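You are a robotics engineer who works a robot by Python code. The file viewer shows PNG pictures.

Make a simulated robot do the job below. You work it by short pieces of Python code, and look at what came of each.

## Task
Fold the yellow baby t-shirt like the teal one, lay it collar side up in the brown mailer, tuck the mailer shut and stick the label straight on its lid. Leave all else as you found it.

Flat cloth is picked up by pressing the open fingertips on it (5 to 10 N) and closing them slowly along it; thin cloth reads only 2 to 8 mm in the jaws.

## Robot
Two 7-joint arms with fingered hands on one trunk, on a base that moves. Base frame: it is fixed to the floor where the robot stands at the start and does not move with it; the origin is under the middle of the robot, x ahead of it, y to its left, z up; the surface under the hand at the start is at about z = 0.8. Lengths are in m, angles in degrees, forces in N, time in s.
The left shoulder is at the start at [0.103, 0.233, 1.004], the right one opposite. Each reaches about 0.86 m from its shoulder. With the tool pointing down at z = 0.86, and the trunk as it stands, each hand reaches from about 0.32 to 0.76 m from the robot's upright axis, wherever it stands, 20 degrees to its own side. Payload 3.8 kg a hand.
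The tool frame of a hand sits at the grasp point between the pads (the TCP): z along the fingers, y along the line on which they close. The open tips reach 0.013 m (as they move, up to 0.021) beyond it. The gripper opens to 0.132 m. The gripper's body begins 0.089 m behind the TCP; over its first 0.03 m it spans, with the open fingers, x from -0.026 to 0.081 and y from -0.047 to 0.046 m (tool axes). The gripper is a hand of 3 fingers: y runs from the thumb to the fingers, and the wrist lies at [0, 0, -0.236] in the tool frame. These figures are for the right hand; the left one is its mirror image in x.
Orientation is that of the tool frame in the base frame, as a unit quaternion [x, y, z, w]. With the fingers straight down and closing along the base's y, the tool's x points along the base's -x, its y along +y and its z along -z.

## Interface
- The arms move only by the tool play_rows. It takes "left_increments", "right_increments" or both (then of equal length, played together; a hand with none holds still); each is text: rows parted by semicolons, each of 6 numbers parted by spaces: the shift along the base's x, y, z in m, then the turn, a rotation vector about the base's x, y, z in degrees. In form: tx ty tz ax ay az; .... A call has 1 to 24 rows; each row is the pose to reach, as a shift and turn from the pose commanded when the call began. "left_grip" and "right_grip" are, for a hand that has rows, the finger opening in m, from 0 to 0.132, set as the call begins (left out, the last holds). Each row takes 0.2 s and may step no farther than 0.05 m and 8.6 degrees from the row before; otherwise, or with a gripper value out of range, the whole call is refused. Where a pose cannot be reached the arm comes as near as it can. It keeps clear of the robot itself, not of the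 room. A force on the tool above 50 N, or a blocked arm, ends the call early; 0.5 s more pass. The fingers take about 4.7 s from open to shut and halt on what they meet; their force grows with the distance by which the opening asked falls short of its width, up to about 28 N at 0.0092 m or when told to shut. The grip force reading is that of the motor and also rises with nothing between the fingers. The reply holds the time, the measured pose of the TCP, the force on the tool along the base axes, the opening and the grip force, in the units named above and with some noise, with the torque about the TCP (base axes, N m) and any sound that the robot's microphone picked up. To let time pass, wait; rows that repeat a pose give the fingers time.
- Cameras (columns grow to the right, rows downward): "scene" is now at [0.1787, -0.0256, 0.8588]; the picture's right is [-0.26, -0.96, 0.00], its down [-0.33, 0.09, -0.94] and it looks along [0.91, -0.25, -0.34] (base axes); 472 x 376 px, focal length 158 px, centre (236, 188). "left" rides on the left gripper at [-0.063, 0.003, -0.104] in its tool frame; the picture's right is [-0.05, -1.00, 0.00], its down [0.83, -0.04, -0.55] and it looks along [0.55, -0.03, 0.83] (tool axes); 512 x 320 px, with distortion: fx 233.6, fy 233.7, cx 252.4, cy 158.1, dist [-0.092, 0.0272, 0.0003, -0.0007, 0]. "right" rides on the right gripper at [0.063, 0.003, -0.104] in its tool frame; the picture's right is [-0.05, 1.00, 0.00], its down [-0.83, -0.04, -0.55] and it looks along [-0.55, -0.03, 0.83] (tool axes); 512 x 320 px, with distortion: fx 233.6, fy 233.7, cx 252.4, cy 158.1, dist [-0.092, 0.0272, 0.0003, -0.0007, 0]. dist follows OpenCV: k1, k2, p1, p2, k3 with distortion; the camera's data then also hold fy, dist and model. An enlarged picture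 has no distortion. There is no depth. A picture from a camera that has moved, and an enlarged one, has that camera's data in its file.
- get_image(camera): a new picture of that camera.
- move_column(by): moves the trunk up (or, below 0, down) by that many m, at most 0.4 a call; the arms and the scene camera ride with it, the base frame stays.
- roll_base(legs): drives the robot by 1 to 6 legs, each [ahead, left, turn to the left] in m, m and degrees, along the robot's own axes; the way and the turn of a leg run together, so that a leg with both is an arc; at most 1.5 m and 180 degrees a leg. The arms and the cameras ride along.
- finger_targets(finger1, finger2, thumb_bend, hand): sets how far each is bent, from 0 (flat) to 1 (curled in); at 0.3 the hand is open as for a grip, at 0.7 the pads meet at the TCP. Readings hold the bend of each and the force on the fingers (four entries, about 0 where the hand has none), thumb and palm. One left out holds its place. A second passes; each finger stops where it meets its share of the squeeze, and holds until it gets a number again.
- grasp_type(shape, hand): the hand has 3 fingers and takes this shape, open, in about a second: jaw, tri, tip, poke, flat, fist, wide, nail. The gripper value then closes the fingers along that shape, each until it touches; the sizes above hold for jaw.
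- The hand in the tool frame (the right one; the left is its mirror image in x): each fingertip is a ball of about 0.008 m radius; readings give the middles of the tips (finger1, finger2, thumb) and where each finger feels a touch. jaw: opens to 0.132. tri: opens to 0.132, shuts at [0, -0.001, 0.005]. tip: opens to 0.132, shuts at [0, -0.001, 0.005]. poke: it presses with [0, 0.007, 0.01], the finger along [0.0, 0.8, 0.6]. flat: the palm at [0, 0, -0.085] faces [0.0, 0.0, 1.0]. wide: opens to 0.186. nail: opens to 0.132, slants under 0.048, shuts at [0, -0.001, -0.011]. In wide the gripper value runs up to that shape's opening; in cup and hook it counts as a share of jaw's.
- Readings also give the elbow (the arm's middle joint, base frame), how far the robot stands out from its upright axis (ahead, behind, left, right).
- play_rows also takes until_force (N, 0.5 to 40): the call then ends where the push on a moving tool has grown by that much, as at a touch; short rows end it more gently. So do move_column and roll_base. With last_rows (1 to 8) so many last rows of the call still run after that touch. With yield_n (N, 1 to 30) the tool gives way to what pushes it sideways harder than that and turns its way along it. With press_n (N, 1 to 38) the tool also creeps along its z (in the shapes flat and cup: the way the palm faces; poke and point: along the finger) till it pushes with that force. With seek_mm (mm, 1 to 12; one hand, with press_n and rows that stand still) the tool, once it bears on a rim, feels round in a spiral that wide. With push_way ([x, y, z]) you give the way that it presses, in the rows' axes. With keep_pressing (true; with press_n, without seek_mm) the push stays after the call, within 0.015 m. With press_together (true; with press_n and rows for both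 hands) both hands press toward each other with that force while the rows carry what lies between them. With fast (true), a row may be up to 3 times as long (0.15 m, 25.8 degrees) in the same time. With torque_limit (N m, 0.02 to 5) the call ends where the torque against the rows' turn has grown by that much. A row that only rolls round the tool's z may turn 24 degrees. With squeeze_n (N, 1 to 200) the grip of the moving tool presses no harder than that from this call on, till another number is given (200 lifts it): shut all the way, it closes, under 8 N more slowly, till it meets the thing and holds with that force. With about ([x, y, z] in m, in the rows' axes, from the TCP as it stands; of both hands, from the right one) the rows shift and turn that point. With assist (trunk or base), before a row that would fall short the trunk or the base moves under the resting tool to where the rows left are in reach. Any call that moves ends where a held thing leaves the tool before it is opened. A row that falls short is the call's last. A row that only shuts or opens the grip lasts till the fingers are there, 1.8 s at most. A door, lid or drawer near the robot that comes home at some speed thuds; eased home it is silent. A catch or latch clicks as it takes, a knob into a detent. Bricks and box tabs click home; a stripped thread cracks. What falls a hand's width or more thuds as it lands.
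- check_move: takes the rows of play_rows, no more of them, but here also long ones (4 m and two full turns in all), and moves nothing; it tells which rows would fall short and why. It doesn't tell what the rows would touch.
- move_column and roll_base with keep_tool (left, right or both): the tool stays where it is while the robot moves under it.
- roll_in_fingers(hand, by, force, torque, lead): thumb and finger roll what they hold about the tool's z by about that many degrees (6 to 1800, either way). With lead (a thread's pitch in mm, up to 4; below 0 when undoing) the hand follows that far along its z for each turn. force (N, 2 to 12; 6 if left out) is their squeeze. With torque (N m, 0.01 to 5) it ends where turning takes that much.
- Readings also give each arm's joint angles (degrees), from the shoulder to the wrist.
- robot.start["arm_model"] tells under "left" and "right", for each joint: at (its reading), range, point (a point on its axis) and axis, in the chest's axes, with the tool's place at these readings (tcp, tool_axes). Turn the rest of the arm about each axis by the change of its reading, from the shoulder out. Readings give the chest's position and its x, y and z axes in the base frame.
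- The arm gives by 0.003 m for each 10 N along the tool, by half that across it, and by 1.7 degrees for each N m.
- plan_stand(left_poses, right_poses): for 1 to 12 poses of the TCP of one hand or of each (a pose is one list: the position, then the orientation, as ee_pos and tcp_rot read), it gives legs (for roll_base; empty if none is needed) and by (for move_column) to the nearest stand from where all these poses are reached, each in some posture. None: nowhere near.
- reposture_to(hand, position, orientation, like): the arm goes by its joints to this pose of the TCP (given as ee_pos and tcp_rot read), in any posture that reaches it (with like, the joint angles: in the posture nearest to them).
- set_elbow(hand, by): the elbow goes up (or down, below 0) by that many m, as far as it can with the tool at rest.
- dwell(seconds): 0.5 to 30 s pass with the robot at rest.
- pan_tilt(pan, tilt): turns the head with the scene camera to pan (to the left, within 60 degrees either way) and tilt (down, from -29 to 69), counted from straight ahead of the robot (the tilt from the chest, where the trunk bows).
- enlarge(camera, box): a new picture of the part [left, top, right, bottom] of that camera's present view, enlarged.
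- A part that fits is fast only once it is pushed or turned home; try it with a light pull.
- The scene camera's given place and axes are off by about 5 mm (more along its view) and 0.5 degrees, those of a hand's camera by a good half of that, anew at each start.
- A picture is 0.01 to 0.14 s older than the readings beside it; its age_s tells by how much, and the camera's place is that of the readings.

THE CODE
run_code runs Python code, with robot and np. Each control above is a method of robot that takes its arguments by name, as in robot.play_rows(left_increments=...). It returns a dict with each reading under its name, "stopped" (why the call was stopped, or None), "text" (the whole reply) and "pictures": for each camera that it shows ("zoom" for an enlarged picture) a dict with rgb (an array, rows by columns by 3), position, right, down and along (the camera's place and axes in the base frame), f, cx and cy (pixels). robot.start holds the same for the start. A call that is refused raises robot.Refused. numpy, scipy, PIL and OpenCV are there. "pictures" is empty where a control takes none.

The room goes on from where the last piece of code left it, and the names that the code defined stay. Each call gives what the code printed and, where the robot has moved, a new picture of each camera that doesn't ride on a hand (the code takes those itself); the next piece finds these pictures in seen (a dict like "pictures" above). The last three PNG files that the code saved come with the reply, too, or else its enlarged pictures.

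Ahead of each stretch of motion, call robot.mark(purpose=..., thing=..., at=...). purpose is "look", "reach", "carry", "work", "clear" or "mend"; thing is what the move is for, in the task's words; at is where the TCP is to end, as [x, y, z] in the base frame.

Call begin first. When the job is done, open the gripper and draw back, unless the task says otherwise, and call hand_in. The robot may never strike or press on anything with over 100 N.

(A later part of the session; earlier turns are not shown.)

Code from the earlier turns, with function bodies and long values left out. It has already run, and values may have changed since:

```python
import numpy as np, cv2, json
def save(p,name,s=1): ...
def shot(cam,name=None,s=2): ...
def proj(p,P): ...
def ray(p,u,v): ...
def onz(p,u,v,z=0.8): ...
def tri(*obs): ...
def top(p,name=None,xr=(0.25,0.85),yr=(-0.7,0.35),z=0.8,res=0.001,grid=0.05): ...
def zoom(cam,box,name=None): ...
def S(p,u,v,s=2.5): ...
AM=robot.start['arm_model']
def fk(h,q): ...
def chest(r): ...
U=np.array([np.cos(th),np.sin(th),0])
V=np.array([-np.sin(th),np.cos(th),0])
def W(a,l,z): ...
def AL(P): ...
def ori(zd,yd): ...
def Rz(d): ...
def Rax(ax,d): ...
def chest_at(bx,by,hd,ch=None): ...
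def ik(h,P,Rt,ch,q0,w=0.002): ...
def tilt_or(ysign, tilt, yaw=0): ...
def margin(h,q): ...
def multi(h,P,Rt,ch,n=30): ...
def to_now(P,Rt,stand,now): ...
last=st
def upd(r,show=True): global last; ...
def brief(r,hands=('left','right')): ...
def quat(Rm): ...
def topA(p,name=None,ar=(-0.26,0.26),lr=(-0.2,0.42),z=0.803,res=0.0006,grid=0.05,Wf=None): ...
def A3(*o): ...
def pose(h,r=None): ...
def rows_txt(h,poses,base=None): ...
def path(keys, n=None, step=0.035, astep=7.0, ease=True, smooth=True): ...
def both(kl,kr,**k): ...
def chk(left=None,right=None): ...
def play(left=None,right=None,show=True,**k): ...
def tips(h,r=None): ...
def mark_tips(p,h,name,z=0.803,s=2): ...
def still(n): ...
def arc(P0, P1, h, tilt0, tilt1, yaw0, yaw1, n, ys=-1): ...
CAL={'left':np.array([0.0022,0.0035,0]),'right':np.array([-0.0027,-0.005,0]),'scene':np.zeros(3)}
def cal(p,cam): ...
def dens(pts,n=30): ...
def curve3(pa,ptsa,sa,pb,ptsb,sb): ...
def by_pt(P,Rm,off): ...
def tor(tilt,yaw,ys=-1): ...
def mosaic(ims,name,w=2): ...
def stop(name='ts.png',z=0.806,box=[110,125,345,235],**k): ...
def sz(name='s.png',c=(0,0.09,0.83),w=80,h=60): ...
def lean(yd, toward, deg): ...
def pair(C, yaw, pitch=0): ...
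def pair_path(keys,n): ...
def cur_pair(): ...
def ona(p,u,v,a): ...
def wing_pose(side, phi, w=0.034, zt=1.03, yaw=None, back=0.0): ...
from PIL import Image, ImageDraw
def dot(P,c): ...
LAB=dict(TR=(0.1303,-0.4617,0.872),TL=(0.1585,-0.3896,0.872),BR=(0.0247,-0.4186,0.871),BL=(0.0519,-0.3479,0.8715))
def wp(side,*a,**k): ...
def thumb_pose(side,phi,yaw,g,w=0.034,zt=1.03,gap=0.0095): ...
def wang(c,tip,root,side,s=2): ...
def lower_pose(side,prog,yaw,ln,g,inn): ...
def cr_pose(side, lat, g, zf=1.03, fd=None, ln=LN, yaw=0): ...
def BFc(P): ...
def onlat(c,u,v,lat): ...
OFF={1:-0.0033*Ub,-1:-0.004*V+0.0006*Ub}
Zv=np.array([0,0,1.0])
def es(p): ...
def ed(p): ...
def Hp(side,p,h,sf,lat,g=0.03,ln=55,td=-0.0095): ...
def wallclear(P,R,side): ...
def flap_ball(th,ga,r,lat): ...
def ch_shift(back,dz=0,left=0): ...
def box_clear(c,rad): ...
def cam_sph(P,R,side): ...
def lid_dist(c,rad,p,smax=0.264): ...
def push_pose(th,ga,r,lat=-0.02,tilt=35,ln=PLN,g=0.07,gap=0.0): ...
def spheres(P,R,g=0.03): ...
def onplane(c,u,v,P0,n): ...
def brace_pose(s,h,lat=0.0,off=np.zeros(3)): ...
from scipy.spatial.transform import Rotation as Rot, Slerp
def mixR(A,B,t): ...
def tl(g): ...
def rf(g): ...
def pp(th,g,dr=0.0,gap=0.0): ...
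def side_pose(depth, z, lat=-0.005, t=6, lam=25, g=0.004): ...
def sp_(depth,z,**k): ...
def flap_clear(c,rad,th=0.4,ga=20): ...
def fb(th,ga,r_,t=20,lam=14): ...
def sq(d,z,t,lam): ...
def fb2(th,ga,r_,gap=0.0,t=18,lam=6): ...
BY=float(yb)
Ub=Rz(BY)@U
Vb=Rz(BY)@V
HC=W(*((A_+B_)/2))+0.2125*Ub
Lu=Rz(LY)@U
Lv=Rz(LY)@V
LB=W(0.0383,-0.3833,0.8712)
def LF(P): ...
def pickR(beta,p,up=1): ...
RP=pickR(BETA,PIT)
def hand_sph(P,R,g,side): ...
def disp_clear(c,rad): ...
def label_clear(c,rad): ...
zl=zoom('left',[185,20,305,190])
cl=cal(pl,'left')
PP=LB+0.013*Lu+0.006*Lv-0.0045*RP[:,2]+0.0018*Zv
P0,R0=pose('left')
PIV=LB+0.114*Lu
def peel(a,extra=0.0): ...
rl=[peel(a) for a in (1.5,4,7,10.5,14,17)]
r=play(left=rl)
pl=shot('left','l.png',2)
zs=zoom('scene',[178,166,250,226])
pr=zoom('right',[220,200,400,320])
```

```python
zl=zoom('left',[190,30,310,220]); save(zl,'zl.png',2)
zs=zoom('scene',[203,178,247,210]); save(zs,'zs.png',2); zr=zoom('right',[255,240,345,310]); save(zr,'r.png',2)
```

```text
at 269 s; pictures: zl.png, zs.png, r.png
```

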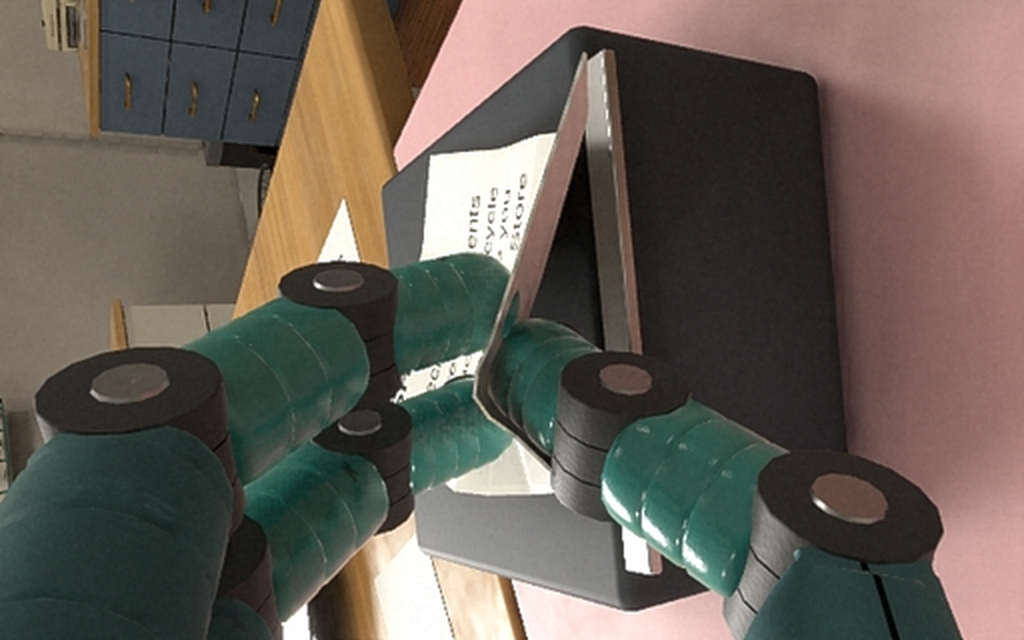

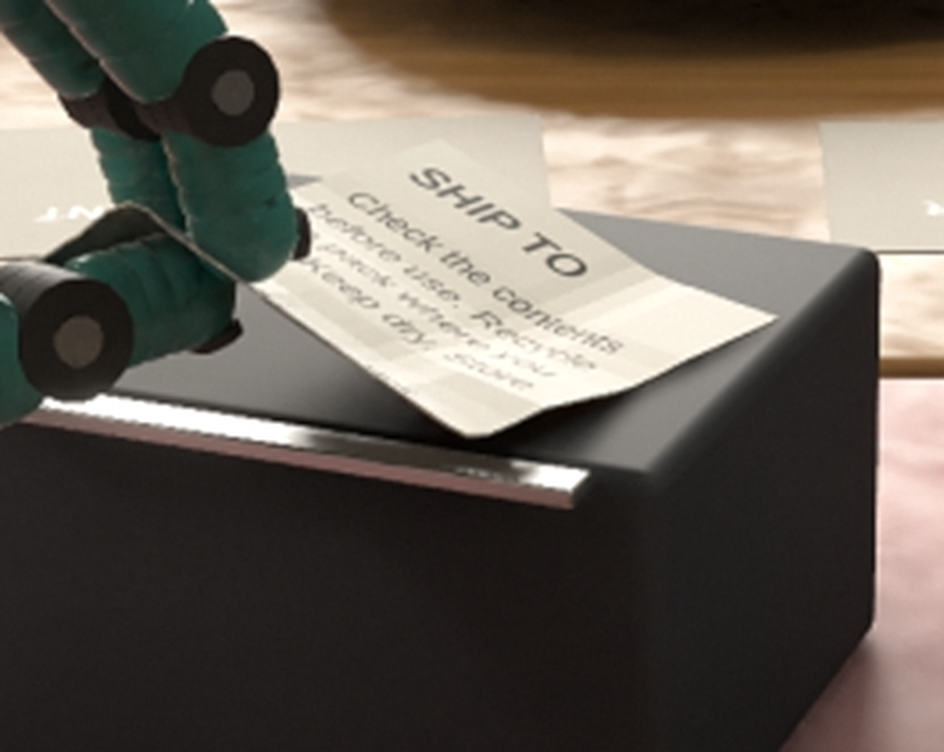

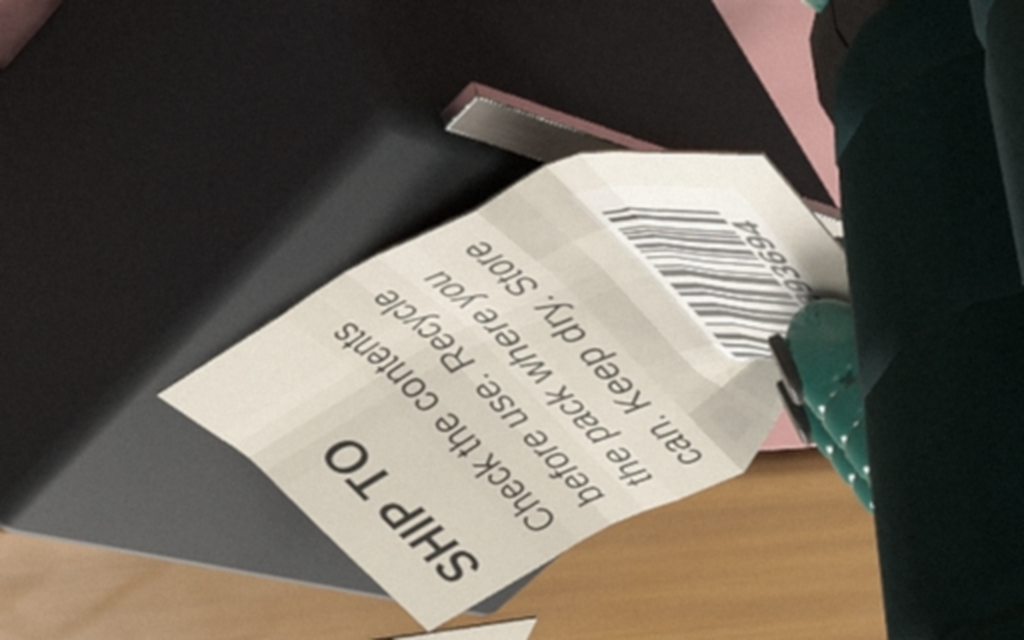

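```python
P0,R0=pose('left')
rl=[(P0+h*Zv-b*Lu,R0) for h,b in ((0.005,0),(0.014,0),(0.026,0.001),(0.038,0.004),(0.048,0.009),(0.054,0.015),(0.056,0.02))]
robot.mark(purpose='carry',thing='label',at=[float(x) for x in rl[-1][0]])
r=play(left=rl)
print(r['left_fingertips'])
zl=shot('left','zl.png',2)
zs=zoom('scene',[185,150,265,215]); save(zs,'zs.png',2); zr=zoom('right',[250,210,410,320]); save(zr,'r.png',2)
```

```text
t 270.5 stopped: None | base [-0.1278, -0.5155, -7.9] chest [-0.1416, -0.5136, 1.1803]
  left [0.5265, -0.5242, 0.9606] AL [ 0.0371 -0.3736  0.9606] F [1.3, 2.4, 0.6] w 0.0 gf 8.1 ff [2.9, 3.7, 0.0, 0.1, 7.4, 0.0] q [94, 53, -107, 76, 13, 19, 93]
  right [0.3456, -0.6862, 0.9505] AL [-0.1202 -0.5587  0.9505] F [-0.1, 1.2, -0.8] w 0.0046 gf 0.0 ff [0.0, 0.0, 0.0, 0.1, 0.0, 0.0] q [78, 44, -55, 84, 91, -94, -53]
  > left joints allow a turn about the tool's z of: [320.0, -110.0]
[[-0.0115, 0.0066, 0.0041], [0.0123, 0.0053, 0.0049], [0.0, -0.005, 0.0029]]
at 270 s; pictures: scene, zl.png, zs.png, r.png
```

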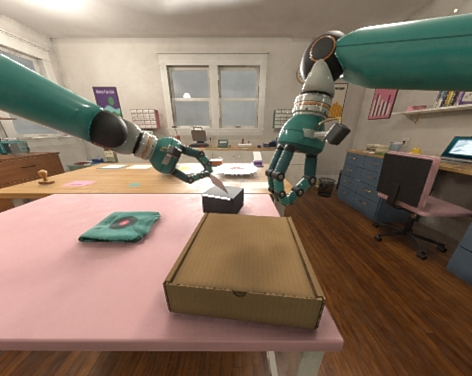

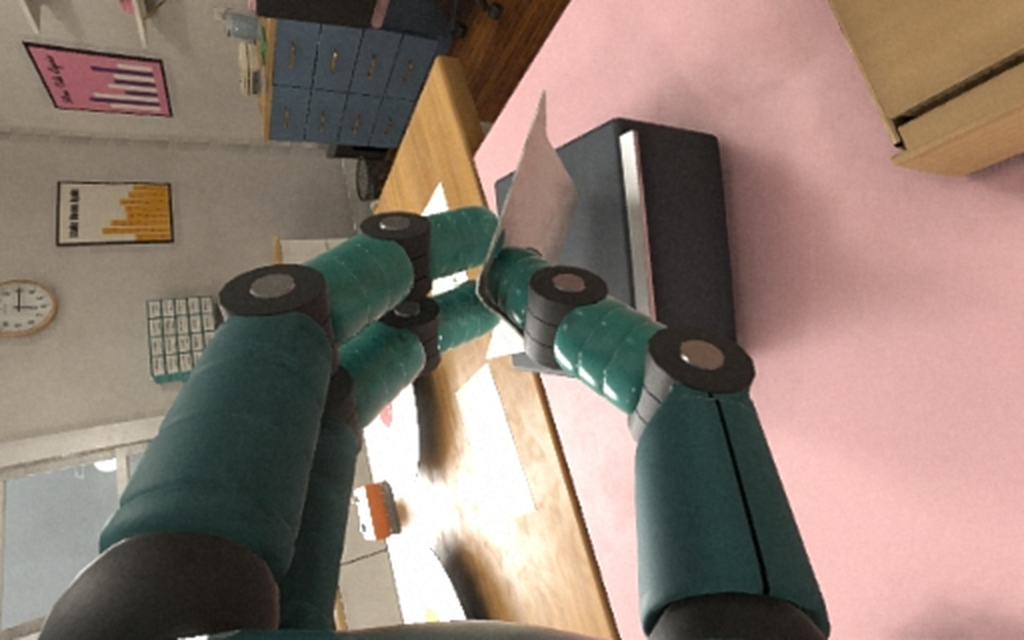

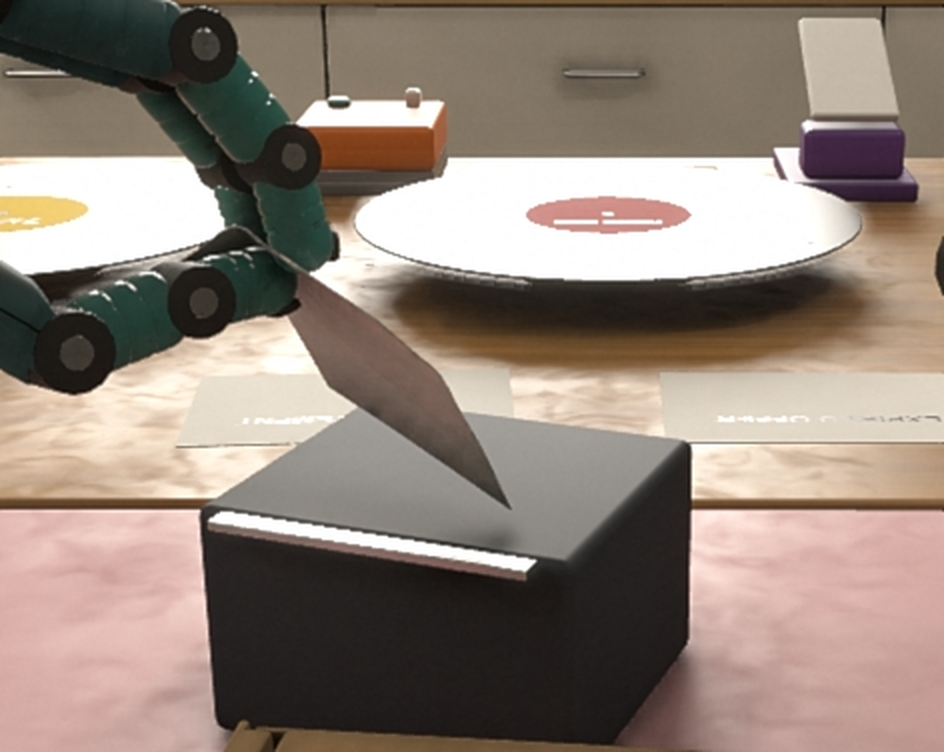

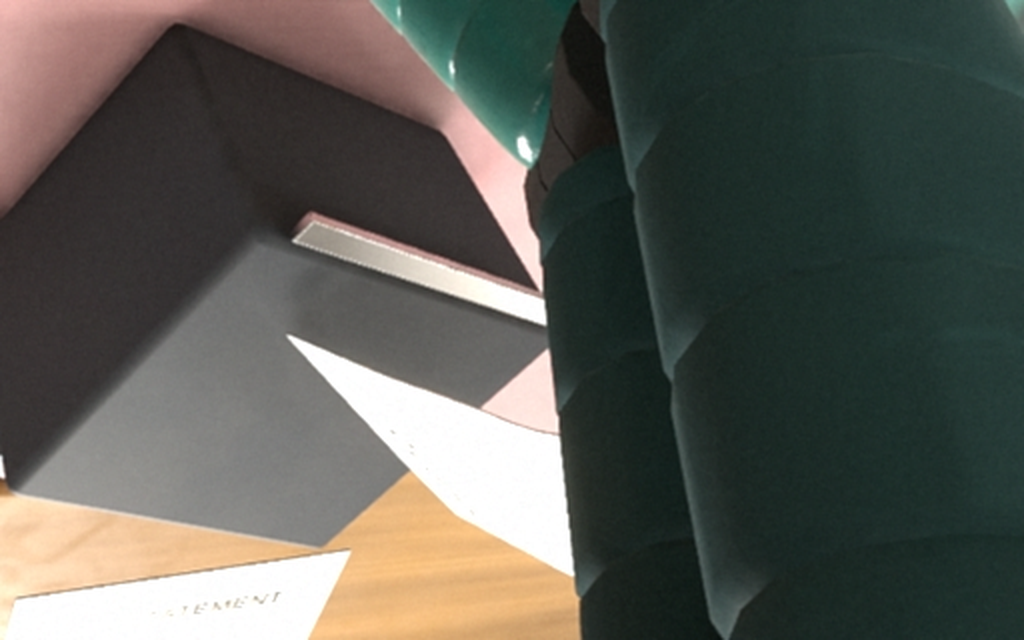

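```python
pl=shot('left','l.png',2); ps=shot('scene','s.png',2); pr=shot('right','r.png',2)
```

```text
at 270 s; pictures: l.png, s.png, r.png
```

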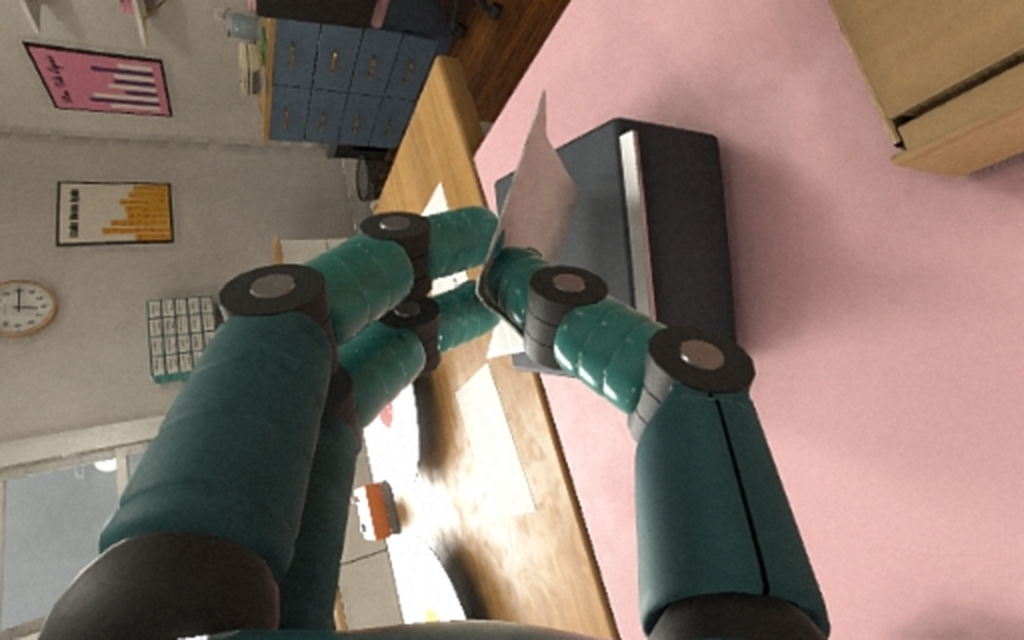

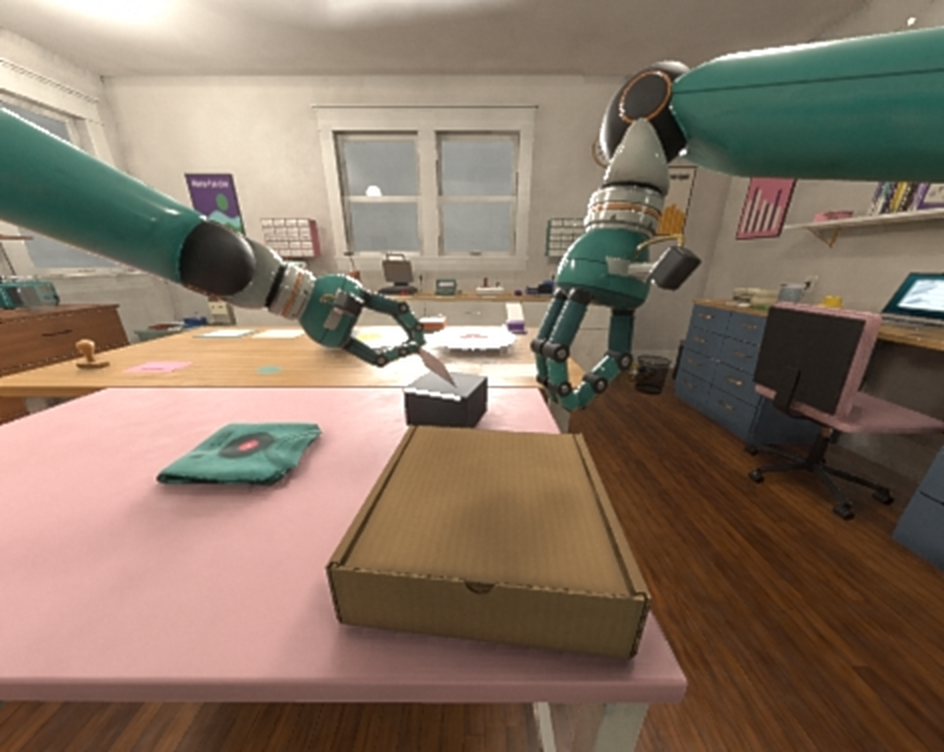

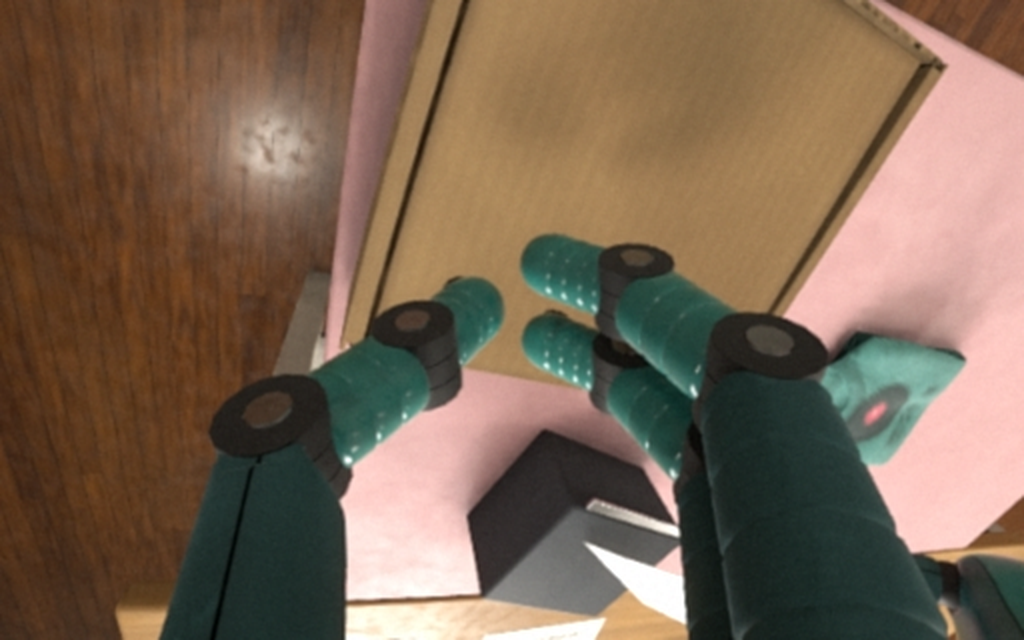

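```python
zs=zoom('scene',[180,150,260,214]); save(zs,'s.png',2)
zl=zoom('left',[190,30,350,210]); save(zl,'l.png',2)
zr=zoom('right',[270,240,398,320]); save(zr,'r.png',2)
for z_ in (zs,zl,zr): print(z_['rgb'].shape, z_['f'])
P,R=pose('left'); print(AL(P)); print(np.round(R,3)); print(U,V,Lu,Lv,Ub,Vb)
```

```text
(376, 472, 3) 929.3
(320, 512, 3) 400.9
(320, 512, 3) 828.9
[ 0.0371 -0.3736  0.9606]
[[ 0.865  0.354  0.354]
 [ 0.477 -0.366 -0.799]
 [-0.153  0.86  -0.486]]
[ 0.9907 -0.1357  0.    ] [0.1357 0.9907 0.    ] [ 0.8712 -0.4909  0.    ] [0.4909 0.8712 0.    ] [ 0.9705 -0.2409  0.    ] [0.2409 0.9705 0.    ]
at 270 s; pictures: s.png, l.png, r.png
```

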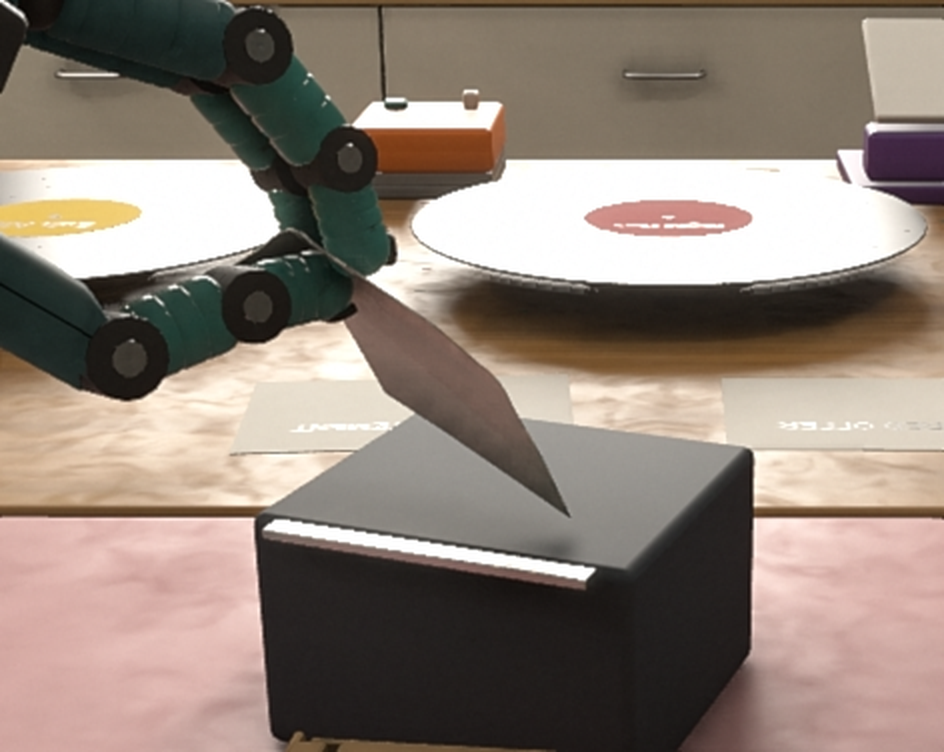

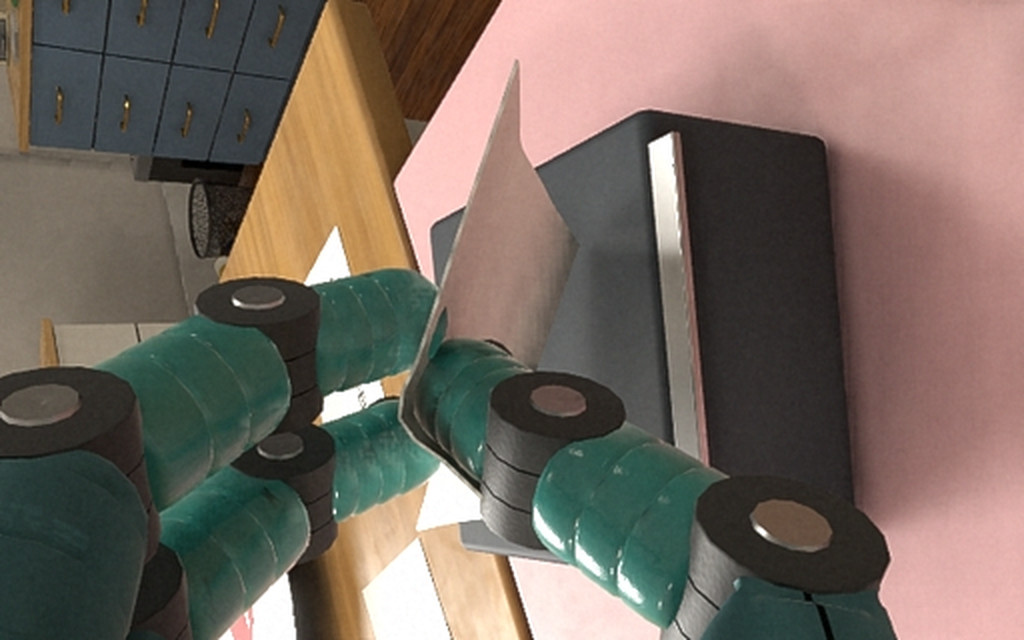

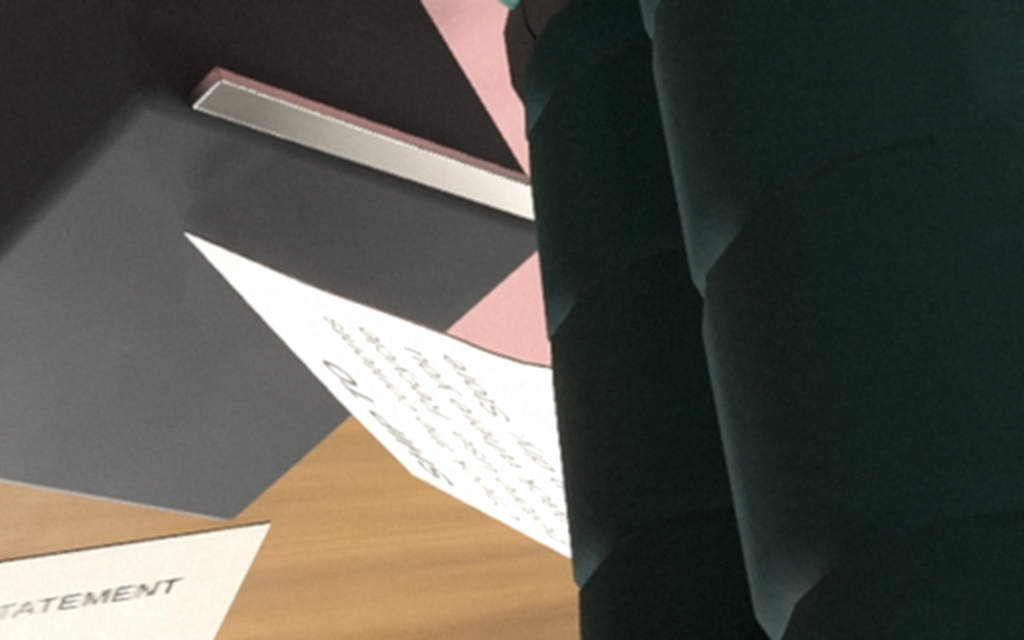

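```python
zlc=cal(zl,'left'); zrc=cal(zr,'right')
def T3(*o):
    X,e=tri(*o); return X,e
FR,e1=T3(S(zs,570,517,2),S(zrc,185,233,2)); print('FR',LF(FR),e1, proj(zlc,FR)[0]*2)
FR2,e1=T3(S(zs,570,517,2),S(zrc,185,233,2),S(zlc,578,243,2)); print('FR',LF(FR2),e1)
FL,e2=T3(S(zs,385,392,2),S(zrc,413,475,2)); print('FL',LF(FL),e2, proj(zlc,FL)[0]*2)
FL2,e2=T3(S(zs,385,392,2),S(zrc,413,475,2),S(zlc,417,530,2)); print('FL',LF(FL2),e2)
NR,e3=T3(S(zs,498,380,2),S(zlc,516,60,2)); print('NR',LF(NR),e3, proj(zrc,NR)[0]*2)
print('TCP',LF(P))
print(np.linalg.norm(FR2-FL2), np.linalg.norm(FR2-NR))
for X in (FR2,FL2,NR): print(R.T@(X-P))
```

```text
FR [ 0.066  -0.0222  0.8715] [0.0019, 0.0019] [566.7636 287.705 ]
FR [ 0.0564 -0.0303  0.8767] [0.0043, 0.0034, 0.0026]
FL [0.0869 0.0498 0.8948] [0.0015, 0.0015] [483.1432 547.3668]
FL [0.0844 0.0434 0.9033] [0.0068, 0.0069, 0.0127]
NR [-0.0131 -0.0404  0.9426] [0.0015, 0.0015] [643.892  334.7782]
TCP [-0.0047  0.0085  0.9606]
0.08313154408740345 0.09626953258301615
[ 0.012  -0.0366  0.1039]
[ 0.0844 -0.0108  0.0722]
[-0.0427 -0.0124  0.0284]
at 270 s; pictures: none, as the robot has not moved
```

```python
print(CAL, OFF)
P,R=pose('left')
sh=(FR2-FR)*0.7
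FRt=R.T@(FR+sh-P); FLt=R.T@(FL+sh-P); NRt=R.T@(NR-P)
ey=(FLt-FRt)/np.linalg.norm(FLt-FRt); ex=FRt-NRt; ex-=ey*(ex@ey); ex/=np.linalg.norm(ex)
Ml=np.stack([ex,ey,np.cross(ex,ey)],1); FMt=(FRt+FLt)/2
print(Ml.T@(-FMt))
def BW(d,lat,z):
    X=HC-d*Ub+lat*Vb; X=X.copy(); X[2]=z; return X
def lidz(d): return 0.867-0.005*d/0.208
def labpose(s,d,lat,h,yaw=0,roll=0):
    x=Ub*np.cos(np.radians(s))-Zv*np.sin(np.radians(s)); Mw=np.stack([x,Vb,np.cross(x,Vb)],1)
    Rw=Rz(yaw)@Rax(Ub,roll)@Mw@Ml.T
    return BW(d,lat,lidz(d)+h)-Rw@FMt,Rw
q0=np.array(last['left_joint angles'])
for s in (20,25,30,35,40):
    Pw,Rw=labpose(s,0.047,0,0)
    sp=hand_sph(Pw,Rw,0.0,-1); sp2=hand_sph(Pw,Rw,0.012,-1)
    low=min([(c[2]-r-0.866) for c,r in sp if BFc(c)[0]<0.2127+r and abs(BFc(c)[1])<0.115+r])
    low2=min([(c[2]-r-0.866) for c,r in sp2 if BFc(c)[0]<0.2127+r and abs(BFc(c)[1])<0.115+r])
    o=ik('left',Pw,Rw,chest(last),q0)
    print(s,BFc(Pw),'z',[round(v,2) for v in (Rw[:,2]@Ub,Rw[:,2]@Vb,Rw[2,2])],'y',[round(v,2) for v in (Rw[:,1]@Ub,Rw[:,1]@Vb,Rw[2,1])],round(low,4),round(low2,4),np.round(o[0]),o[1:], 'wrist',AL(Pw-0.236*Rw[:,2]))
```

```text
{'left': array([0.0022, 0.0035, 0.    ]), 'right': array([-0.0027, -0.005 ,  0.    ]), 'scene': array([0., 0., 0.])} {1: array([-0.0032,  0.0006, -0.    ]), -1: array([-0.0038, -0.0048, -0.    ])}
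[-0.1048  0.0024 -0.0025]
20 [0.1463 0.0024 0.8994] z [np.float64(0.9), np.float64(-0.44), np.float64(0.06)] y [np.float64(0.06), np.float64(0.25), np.float64(0.97)] -0.0206 -0.0234 [  67.   37. -110.  115.  125.   80.  -45.] (np.float64(1.7027608517707945e-05), np.float64(0.011534635654227094), array([[-0.0984, -0.344 ,  1.1775],
       [-0.0694, -0.2821,  1.1866],
       [ 0.015 , -0.251 ,  1.1511],
       [ 0.2112, -0.1996,  1.0477],
       [ 0.1969, -0.2744,  0.9832],
       [ 0.1174, -0.4328,  0.8855],
       [ 0.1596, -0.468 ,  0.8887]])) wrist [-0.3803 -0.3388  0.8855]
25 [0.143  0.0024 0.9079] z [np.float64(0.9), np.float64(-0.44), np.float64(-0.02)] y [np.float64(0.14), np.float64(0.25), np.float64(0.96)] -0.0086 -0.0114 [  69.   40. -108.  119.  132.   77.  -47.] (np.float64(7.095308973791686e-05), np.float64(0.013284454552407144), array([[-0.0984, -0.344 ,  1.1775],
       [-0.0692, -0.2822,  1.187 ],
       [ 0.0157, -0.2485,  1.1552],
       [ 0.2147, -0.1914,  1.0607],
       [ 0.2003, -0.2699,  1.0009],
       [ 0.1203, -0.4334,  0.9126],
       [ 0.1625, -0.4687,  0.9115]])) wrist [-0.3774 -0.3392  0.9126]
30 [0.139  0.0024 0.9161] z [np.float64(0.89), np.float64(-0.44), np.float64(-0.1)] y [np.float64(0.23), np.float64(0.25), np.float64(0.94)] 0.0034 0.0007 [ 37.  40. -69. 123. -42. -51. 103.] (np.float64(4.953864348085078e-05), np.float64(0.0019028122197414488), array([[-0.0984, -0.344 ,  1.1775],
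       [-0.0765, -0.2786,  1.1796],
       [-0.0237, -0.2284,  1.116 ],
       [ 0.1093, -0.1366,  0.9558],
       [ 0.1273, -0.2325,  0.9351],
       [ 0.1253, -0.4348,  0.9393],
       [ 0.1673, -0.4699,  0.9339]])) wrist [-0.3722 -0.3397  0.9393]
35 [0.1343 0.0024 0.9239] z [np.float64(0.88), np.float64(-0.44), np.float64(-0.18)] y [np.float64(0.31), np.float64(0.25), np.float64(0.92)] 0.0152 0.0126 [ 53.  44. -82. 126. -33. -61. 113.] (np.float64(8.874606117642264e-06), np.float64(0.0047755259642508355), array([[-0.0984, -0.344 ,  1.1775],
       [-0.0723, -0.2804,  1.1828],
       [-0.002 , -0.2321,  1.1372],
       [ 0.17  , -0.1443,  1.0167],
       [ 0.1731, -0.2396,  0.9871],
       [ 0.1326, -0.4366,  0.9655],
       [ 0.174 , -0.4716,  0.9558]])) wrist [-0.3647 -0.3405  0.9654]
40 [0.1289 0.0024 0.9313] z [np.float64(0.86), np.float64(-0.44), np.float64(-0.25)] y [np.float64(0.39), np.float64(0.25), np.float64(0.89)] 0.0269 0.0243 [ 60.  46. -84. 127. -23. -62. 114.] (np.float64(9.494272034725388e-06), np.float64(0.004930610949761685), array([[-0.0984, -0.344 ,  1.1775],
       [-0.0708, -0.2812,  1.1845],
       [ 0.0049, -0.2341,  1.1471],
       [ 0.1904, -0.149 ,  1.0462],
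       [ 0.1911, -0.2444,  1.0168],
       [ 0.1421, -0.439 ,  0.9909],
       [ 0.1825, -0.4737,  0.977 ]])) wrist [-0.355  -0.3416  0.9908]
at 270 s; pictures: none, as the robot has not moved
```

```python
print(AM['left']['range'])
PH,RH=labpose(33,0.049,0,0.018)
P,R=pose('left')
mid1=(P+np.array([0,0,0.018])-0.035*Lu, mixR(R,RH,0.3))
mid2=(0.35*P+0.65*PH+np.array([0,0,0.018])+0.012*Vb, mixR(R,RH,0.8))
Lp=path([(P,R),mid1,mid2,(PH,RH)],step=0.022,astep=5)
print(len(Lp))
Pr,Rr=pose('right'); spR=hand_sph(Pr,Rr,0.004,-1); 
print('side check', AL(cam_sph(P,R,1)[0][0]), AL(np.array(pl['position'])), AL(cam_sph(Pr,Rr,-1)[0][0]), AL(np.array(pr['position'])))
def mind(A,B): return min(np.linalg.norm(a-b)-r-s for a,r in A for b,s in B)
for Pp,Rp in Lp:
    cs=[Pp+Rp@c for c in (FRt,FLt,NRt)]
    sp=hand_sph(Pp,Rp,0,1)
    print(np.round(BFc(Pp),3),'lab z',np.round([c[2] for c in cs],3),'lab-disp %.3f lab-box %.3f hand-box %.3f hand-hand %.3f lab-R %.3f'%(min(disp_clear(c,0) for c in cs),min(box_clear(c,0) for c in cs),min(box_clear(c,r) for c,r in sp),mind(sp,spR),mind([(c,0) for c in cs],spR)))
chk(left=Lp)
im=cv2.resize(pr['rgb'],None,fx=2,fy=2); im2=cv2.resize(ps['rgb'],None,fx=2,fy=2)
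for I,c in ((im,cal(pr,'right')),(im2,ps)):
    for X in (FRt,FLt,NRt,np.zeros(3)):
        u=proj(c,PH+RH@X)[0]*2; cv2.circle(I,(int(u[0]),int(u[1])),4,(255,0,0),-1)
    for cc,r in hand_sph(PH,RH,0,1):
        u=proj(c,cc)[0]*2
        if np.isfinite(u).all(): cv2.circle(I,(int(u[0]),int(u[1])),int(2*c['f']*r/np.linalg.norm(cc-np.array(c['position']))),(0,0,255),1)
Image.fromarray(im).save('r.png'); Image.fromarray(im2).save('s.png')
```

```text
[[-66.0, 170.0], [-23.0, 147.0], [-147.0, 147.0], [2.0, 144.0], [-164.0, 164.0], [-115.0, 115.0], [-172.0, 172.0]]
14
side check [-0.0683 -0.3305  1.0255] [-0.0598 -0.3337  1.0231] [-0.1712 -0.6008  1.0636] [-0.1693 -0.5946  1.0558]
[-0.051  0.121  0.968] lab z [0.885 0.907 0.951] lab-disp 0.013 lab-box 0.088 hand-box 0.078 hand-hand 0.163 lab-R 0.155
[-0.04   0.125  0.975] lab z [0.895 0.915 0.96 ] lab-disp 0.023 lab-box 0.094 hand-box 0.081 hand-hand 0.163 lab-R 0.148
[-0.027  0.125  0.979] lab z [0.902 0.92  0.965] lab-disp 0.030 lab-box 0.096 hand-box 0.082 hand-hand 0.159 lab-R 0.140
[-0.013  0.119  0.978] lab z [0.904 0.92  0.966] lab-disp 0.032 lab-box 0.086 hand-box 0.079 hand-hand 0.151 lab-R 0.128
[0.002 0.109 0.977] lab z [0.905 0.919 0.965] lab-disp 0.034 lab-box 0.076 hand-box 0.074 hand-hand 0.136 lab-R 0.112
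[0.019 0.096 0.974] lab z [0.905 0.917 0.965] lab-disp 0.038 lab-box 0.064 hand-box 0.068 hand-hand 0.117 lab-R 0.093
[0.037 0.081 0.971] lab z [0.905 0.915 0.963] lab-disp 0.047 lab-box 0.053 hand-box 0.063 hand-hand 0.097 lab-R 0.074
[0.054 0.065 0.967] lab z [0.904 0.912 0.961] lab-disp 0.061 lab-box 0.043 hand-box 0.059 hand-hand 0.078 lab-R 0.057
[0.071 0.052 0.964] lab z [0.903 0.908 0.959] lab-disp 0.072 lab-box 0.036 hand-box 0.054 hand-hand 0.063 lab-R 0.042
[0.087 0.041 0.96 ] lab z [0.9   0.904 0.956] lab-disp 0.081 lab-box 0.032 hand-box 0.049 hand-hand 0.054 lab-R 0.034
[0.102 0.03  0.955] lab z [0.896 0.899 0.951] lab-disp 0.090 lab-box 0.028 hand-box 0.043 hand-hand 0.049 lab-R 0.032
[0.115 0.019 0.949] lab z [0.892 0.894 0.947] lab-disp 0.101 lab-box 0.024 hand-box 0.038 hand-hand 0.048 lab-R 0.030
[0.128 0.01  0.944] lab z [0.888 0.889 0.942] lab-disp 0.111 lab-box 0.020 hand-box 0.032 hand-hand 0.047 lab-R 0.032
[0.138 0.002 0.939] lab z [0.884 0.884 0.938] lab-disp 0.121 lab-box 0.016 hand-box 0.026 hand-hand 0.048 lab-R 0.037
every row is in reach
left fingertips at the last pose, as now bent (base frame): [[0.305, -0.596, 0.948], [0.319, -0.579, 0.938], [0.307, -0.589, 0.934]]
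at 270 s; pictures: scene, r.png, s.png
```

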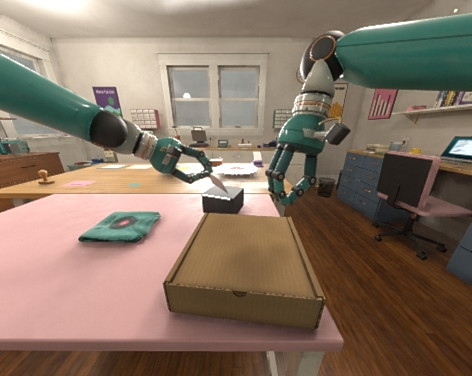

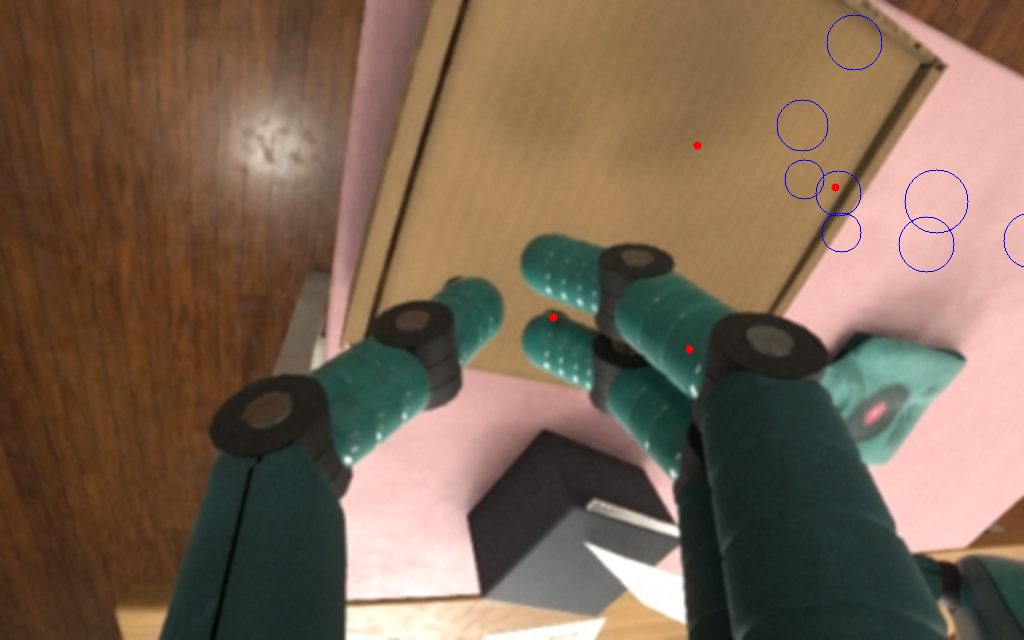

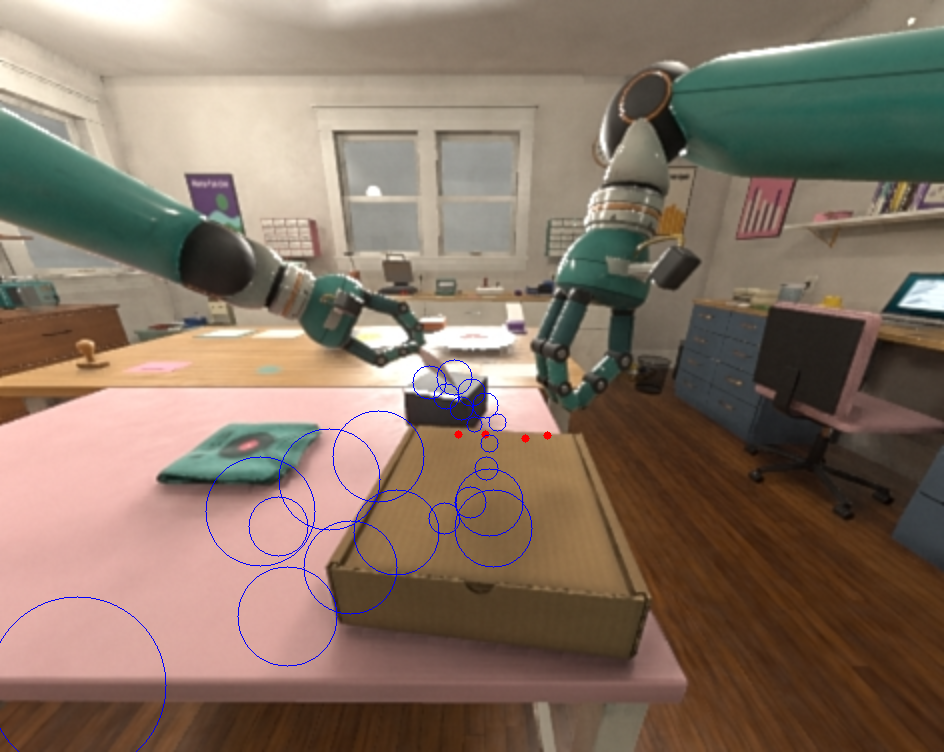

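```python
PLd,RLd=labpose(33,0.049,0,0.0)
spL=hand_sph(PLd,RLd,0.012,1)
qr=np.array(last['right_joint angles'])
def rpress(psi,tl,tr,g,d,lat,h=0):
    Rw=Rax(Vb,tl)@Rax(Ub,tr)@Rz(BY+psi)@ori(-Zv,V)
    th=Rw@np.array([0,-g/2-0.009,0.004]); f2=Rw@np.array([-0.012,g/2+0.008,0.005]); f1=Rw@np.array([0.012,g/2+0.008,0.005])
    m=(th+f2)/2
    Pw=BW(d,lat,lidz(d)+0.008+h)-m
    return Pw,Rw,[BFc(Pw+x) for x in (th,f2,f1)]
for psi in (10,15,25):
  for tl in (8,15,22):
    for tr in (0,3):
        Pw,Rw,tp=rpress(psi,tl,tr,0.034,0.062,0)
        o=ik('right',Pw,Rw,chest(last),qr)
        print(psi,tl,tr,'clear %.3f'%mind(hand_sph(Pw,Rw,0.034,-1),spL),np.round(tp,3).tolist(),np.round(o[0]),round(o[1],4))
```

```text
10 8 0 clear 0.026 [[0.063, -0.026, 0.874], [0.061, 0.026, 0.873], [0.084, 0.022, 0.876]] [ 83.  23. -65.  62.  82. -94. -40.] 0.0
10 8 3 clear 0.028 [[0.064, -0.026, 0.873], [0.06, 0.026, 0.874], [0.084, 0.022, 0.877]] [ 82.  24. -63.  64.  83. -92. -40.] 0.0
10 15 0 clear 0.039 [[0.063, -0.026, 0.874], [0.061, 0.026, 0.873], [0.084, 0.022, 0.879]] [ 85.  18. -64.  49.  87. -97. -47.] 0.0
10 15 3 clear 0.039 [[0.064, -0.026, 0.873], [0.06, 0.026, 0.874], [0.083, 0.022, 0.88]] [ 83.  20. -62.  52.  88. -96. -46.] 0.0
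10 22 0 clear 0.041 [[0.063, -0.026, 0.875], [0.061, 0.026, 0.872], [0.083, 0.022, 0.881]] [  88.   11.  -62.   30.   89. -102.  -58.] 0.0
10 22 3 clear 0.041 [[0.064, -0.026, 0.873], [0.06, 0.026, 0.874], [0.082, 0.022, 0.882]] [  86.   14.  -61.   36.   90. -100.  -56.] 0.0
15 8 0 clear 0.029 [[0.061, -0.026, 0.874], [0.063, 0.026, 0.873], [0.086, 0.02, 0.876]] [ 83.  23. -65.  62.  83. -94. -45.] 0.0
15 8 3 clear 0.031 [[0.061, -0.026, 0.873], [0.063, 0.026, 0.874], [0.086, 0.02, 0.877]] [ 82.  25. -63.  64.  83. -92. -45.] 0.0
15 15 0 clear 0.035 [[0.061, -0.026, 0.874], [0.063, 0.026, 0.873], [0.085, 0.02, 0.879]] [ 85.  18. -64.  50.  87. -97. -52.] 0.0
15 15 3 clear 0.034 [[0.061, -0.026, 0.872], [0.063, 0.026, 0.875], [0.085, 0.02, 0.88]] [ 83.  20. -62.  53.  88. -96. -52.] 0.0
15 22 0 clear 0.038 [[0.061, -0.026, 0.874], [0.063, 0.026, 0.873], [0.084, 0.02, 0.882]] [  88.   11.  -62.   31.   89. -102.  -63.] 0.0
15 22 3 clear 0.037 [[0.062, -0.026, 0.872], [0.062, 0.026, 0.875], [0.084, 0.02, 0.883]] [  86.   14.  -61.   36.   90. -100.  -61.] 0.0
25 8 0 clear 0.022 [[0.057, -0.026, 0.873], [0.067, 0.026, 0.874], [0.089, 0.016, 0.877]] [ 83.  23. -65.  62.  83. -93. -55.] 0.0
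25 8 3 clear 0.020 [[0.057, -0.026, 0.872], [0.067, 0.026, 0.875], [0.089, 0.016, 0.878]] [ 82.  25. -64.  65.  83. -92. -55.] 0.0
25 15 0 clear 0.026 [[0.057, -0.026, 0.873], [0.067, 0.026, 0.874], [0.088, 0.016, 0.88]] [ 85.  19. -64.  50.  87. -97. -62.] 0.0
25 15 3 clear 0.025 [[0.057, -0.026, 0.871], [0.067, 0.026, 0.876], [0.088, 0.016, 0.881]] [ 83.  21. -63.  53.  88. -96. -62.] 0.0
25 22 0 clear 0.029 [[0.057, -0.026, 0.872], [0.067, 0.026, 0.875], [0.087, 0.016, 0.883]] [  88.   11.  -62.   31.   89. -102.  -73.] 0.0
25 22 3 clear 0.029 [[0.057, -0.026, 0.871], [0.067, 0.026, 0.876], [0.087, 0.016, 0.884]] [  86.   14.  -61.   36.   90. -100.  -71.] 0.0
at 270 s; pictures: none, as the robot has not moved
```

```python
GP=0.034
PRp,RRp,tp=rpress(12,12,1,GP,0.062,0)
PRh=PRp+0.062*Zv+0.03*Ub-0.012*Vb
Pr,Rr=pose('right')
n=len(Lp)
k0=4
Rp_=[(Pr,Rr)]*k0+path([(Pr,Rr),((Pr+PRh)/2+0.008*Zv+0.01*Ub,mixR(Rr,RRp,0.5)),(PRh,RRp)],n=n-k0)
def labpts(Pp,Rp):
    NLt=NRt+(FLt-FRt)
    return [Pp+Rp@((1-a)*((1-b)*FRt+b*FLt)+a*((1-b)*NRt+b*NLt)) for a in np.linspace(0,1,6) for b in np.linspace(0,1,5)]
for (Pp,Rp),(Pq,Rq) in zip(Lp,Rp_):
    sr=hand_sph(Pq,Rq,GP,-1)
    print('hand-hand %.3f lab-R %.3f'%(mind(hand_sph(Pp,Rp,0,1),sr),mind([(c,0) for c in labpts(Pp,Rp)],sr)))
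chk(left=Lp,right=Rp_)
def vcam(p,P0,R0,P1,R1):
    q=dict(p);T=R1@R0.T
    q['position']=P1+T@(np.array(p['position'])-P0)
    for k in ('right','down','along'): q[k]=T@np.array(p[k])
    return q
c=vcam(cal(pr,'right'),Pr,Rr,PRh,RRp)
I=np.full((640,1024,3),255,np.uint8)
for X in labpts(PH,RH):
    u=proj(c,X)[0]*2; cv2.circle(I,(int(u[0]),int(u[1])),4,(255,0,0),-1)
for col,SS in (((0,0,255),hand_sph(PH,RH,0,1)),((0,160,0),hand_sph(PRh,RRp,GP,-1)[:12])):
  for cc,r in SS:
    u=proj(c,cc)[0]*2
    if np.isfinite(u).all(): cv2.circle(I,(int(u[0]),int(u[1])),int(2*c['f']*r/np.linalg.norm(cc-np.array(c['position']))),col,1)
pts=np.array([proj(c,BW(d,l,0.866))[0]*2 for d,l in ((0,-.1),(0,.1),(.15,.1),(.15,-.1))]); cv2.polylines(I,[np.nan_to_num(pts).astype(np.int32)],True,(0,0,0),1)
Image.fromarray(I).save('r.png')
```

```text
hand-hand 0.159 lab-R 0.154
hand-hand 0.160 lab-R 0.147
hand-hand 0.156 lab-R 0.139
hand-hand 0.148 lab-R 0.126
hand-hand 0.126 lab-R 0.102
hand-hand 0.097 lab-R 0.075
hand-hand 0.068 lab-R 0.047
hand-hand 0.043 lab-R 0.024
hand-hand 0.030 lab-R 0.013
hand-hand 0.020 lab-R 0.008
hand-hand 0.026 lab-R 0.015
hand-hand 0.034 lab-R 0.022
hand-hand 0.044 lab-R 0.030
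hand-hand 0.056 lab-R 0.037
every row is in reach
left fingertips at the last pose, as now bent (base frame): [[0.305, -0.596, 0.948], [0.319, -0.579, 0.938], [0.307, -0.589, 0.934]]
right fingertips at the last pose, as now bent (base frame): [[0.389, -0.615, 0.94], [0.412, -0.615, 0.935], [0.4, -0.636, 0.937]]
at 270 s; pictures: scene, r.png
```

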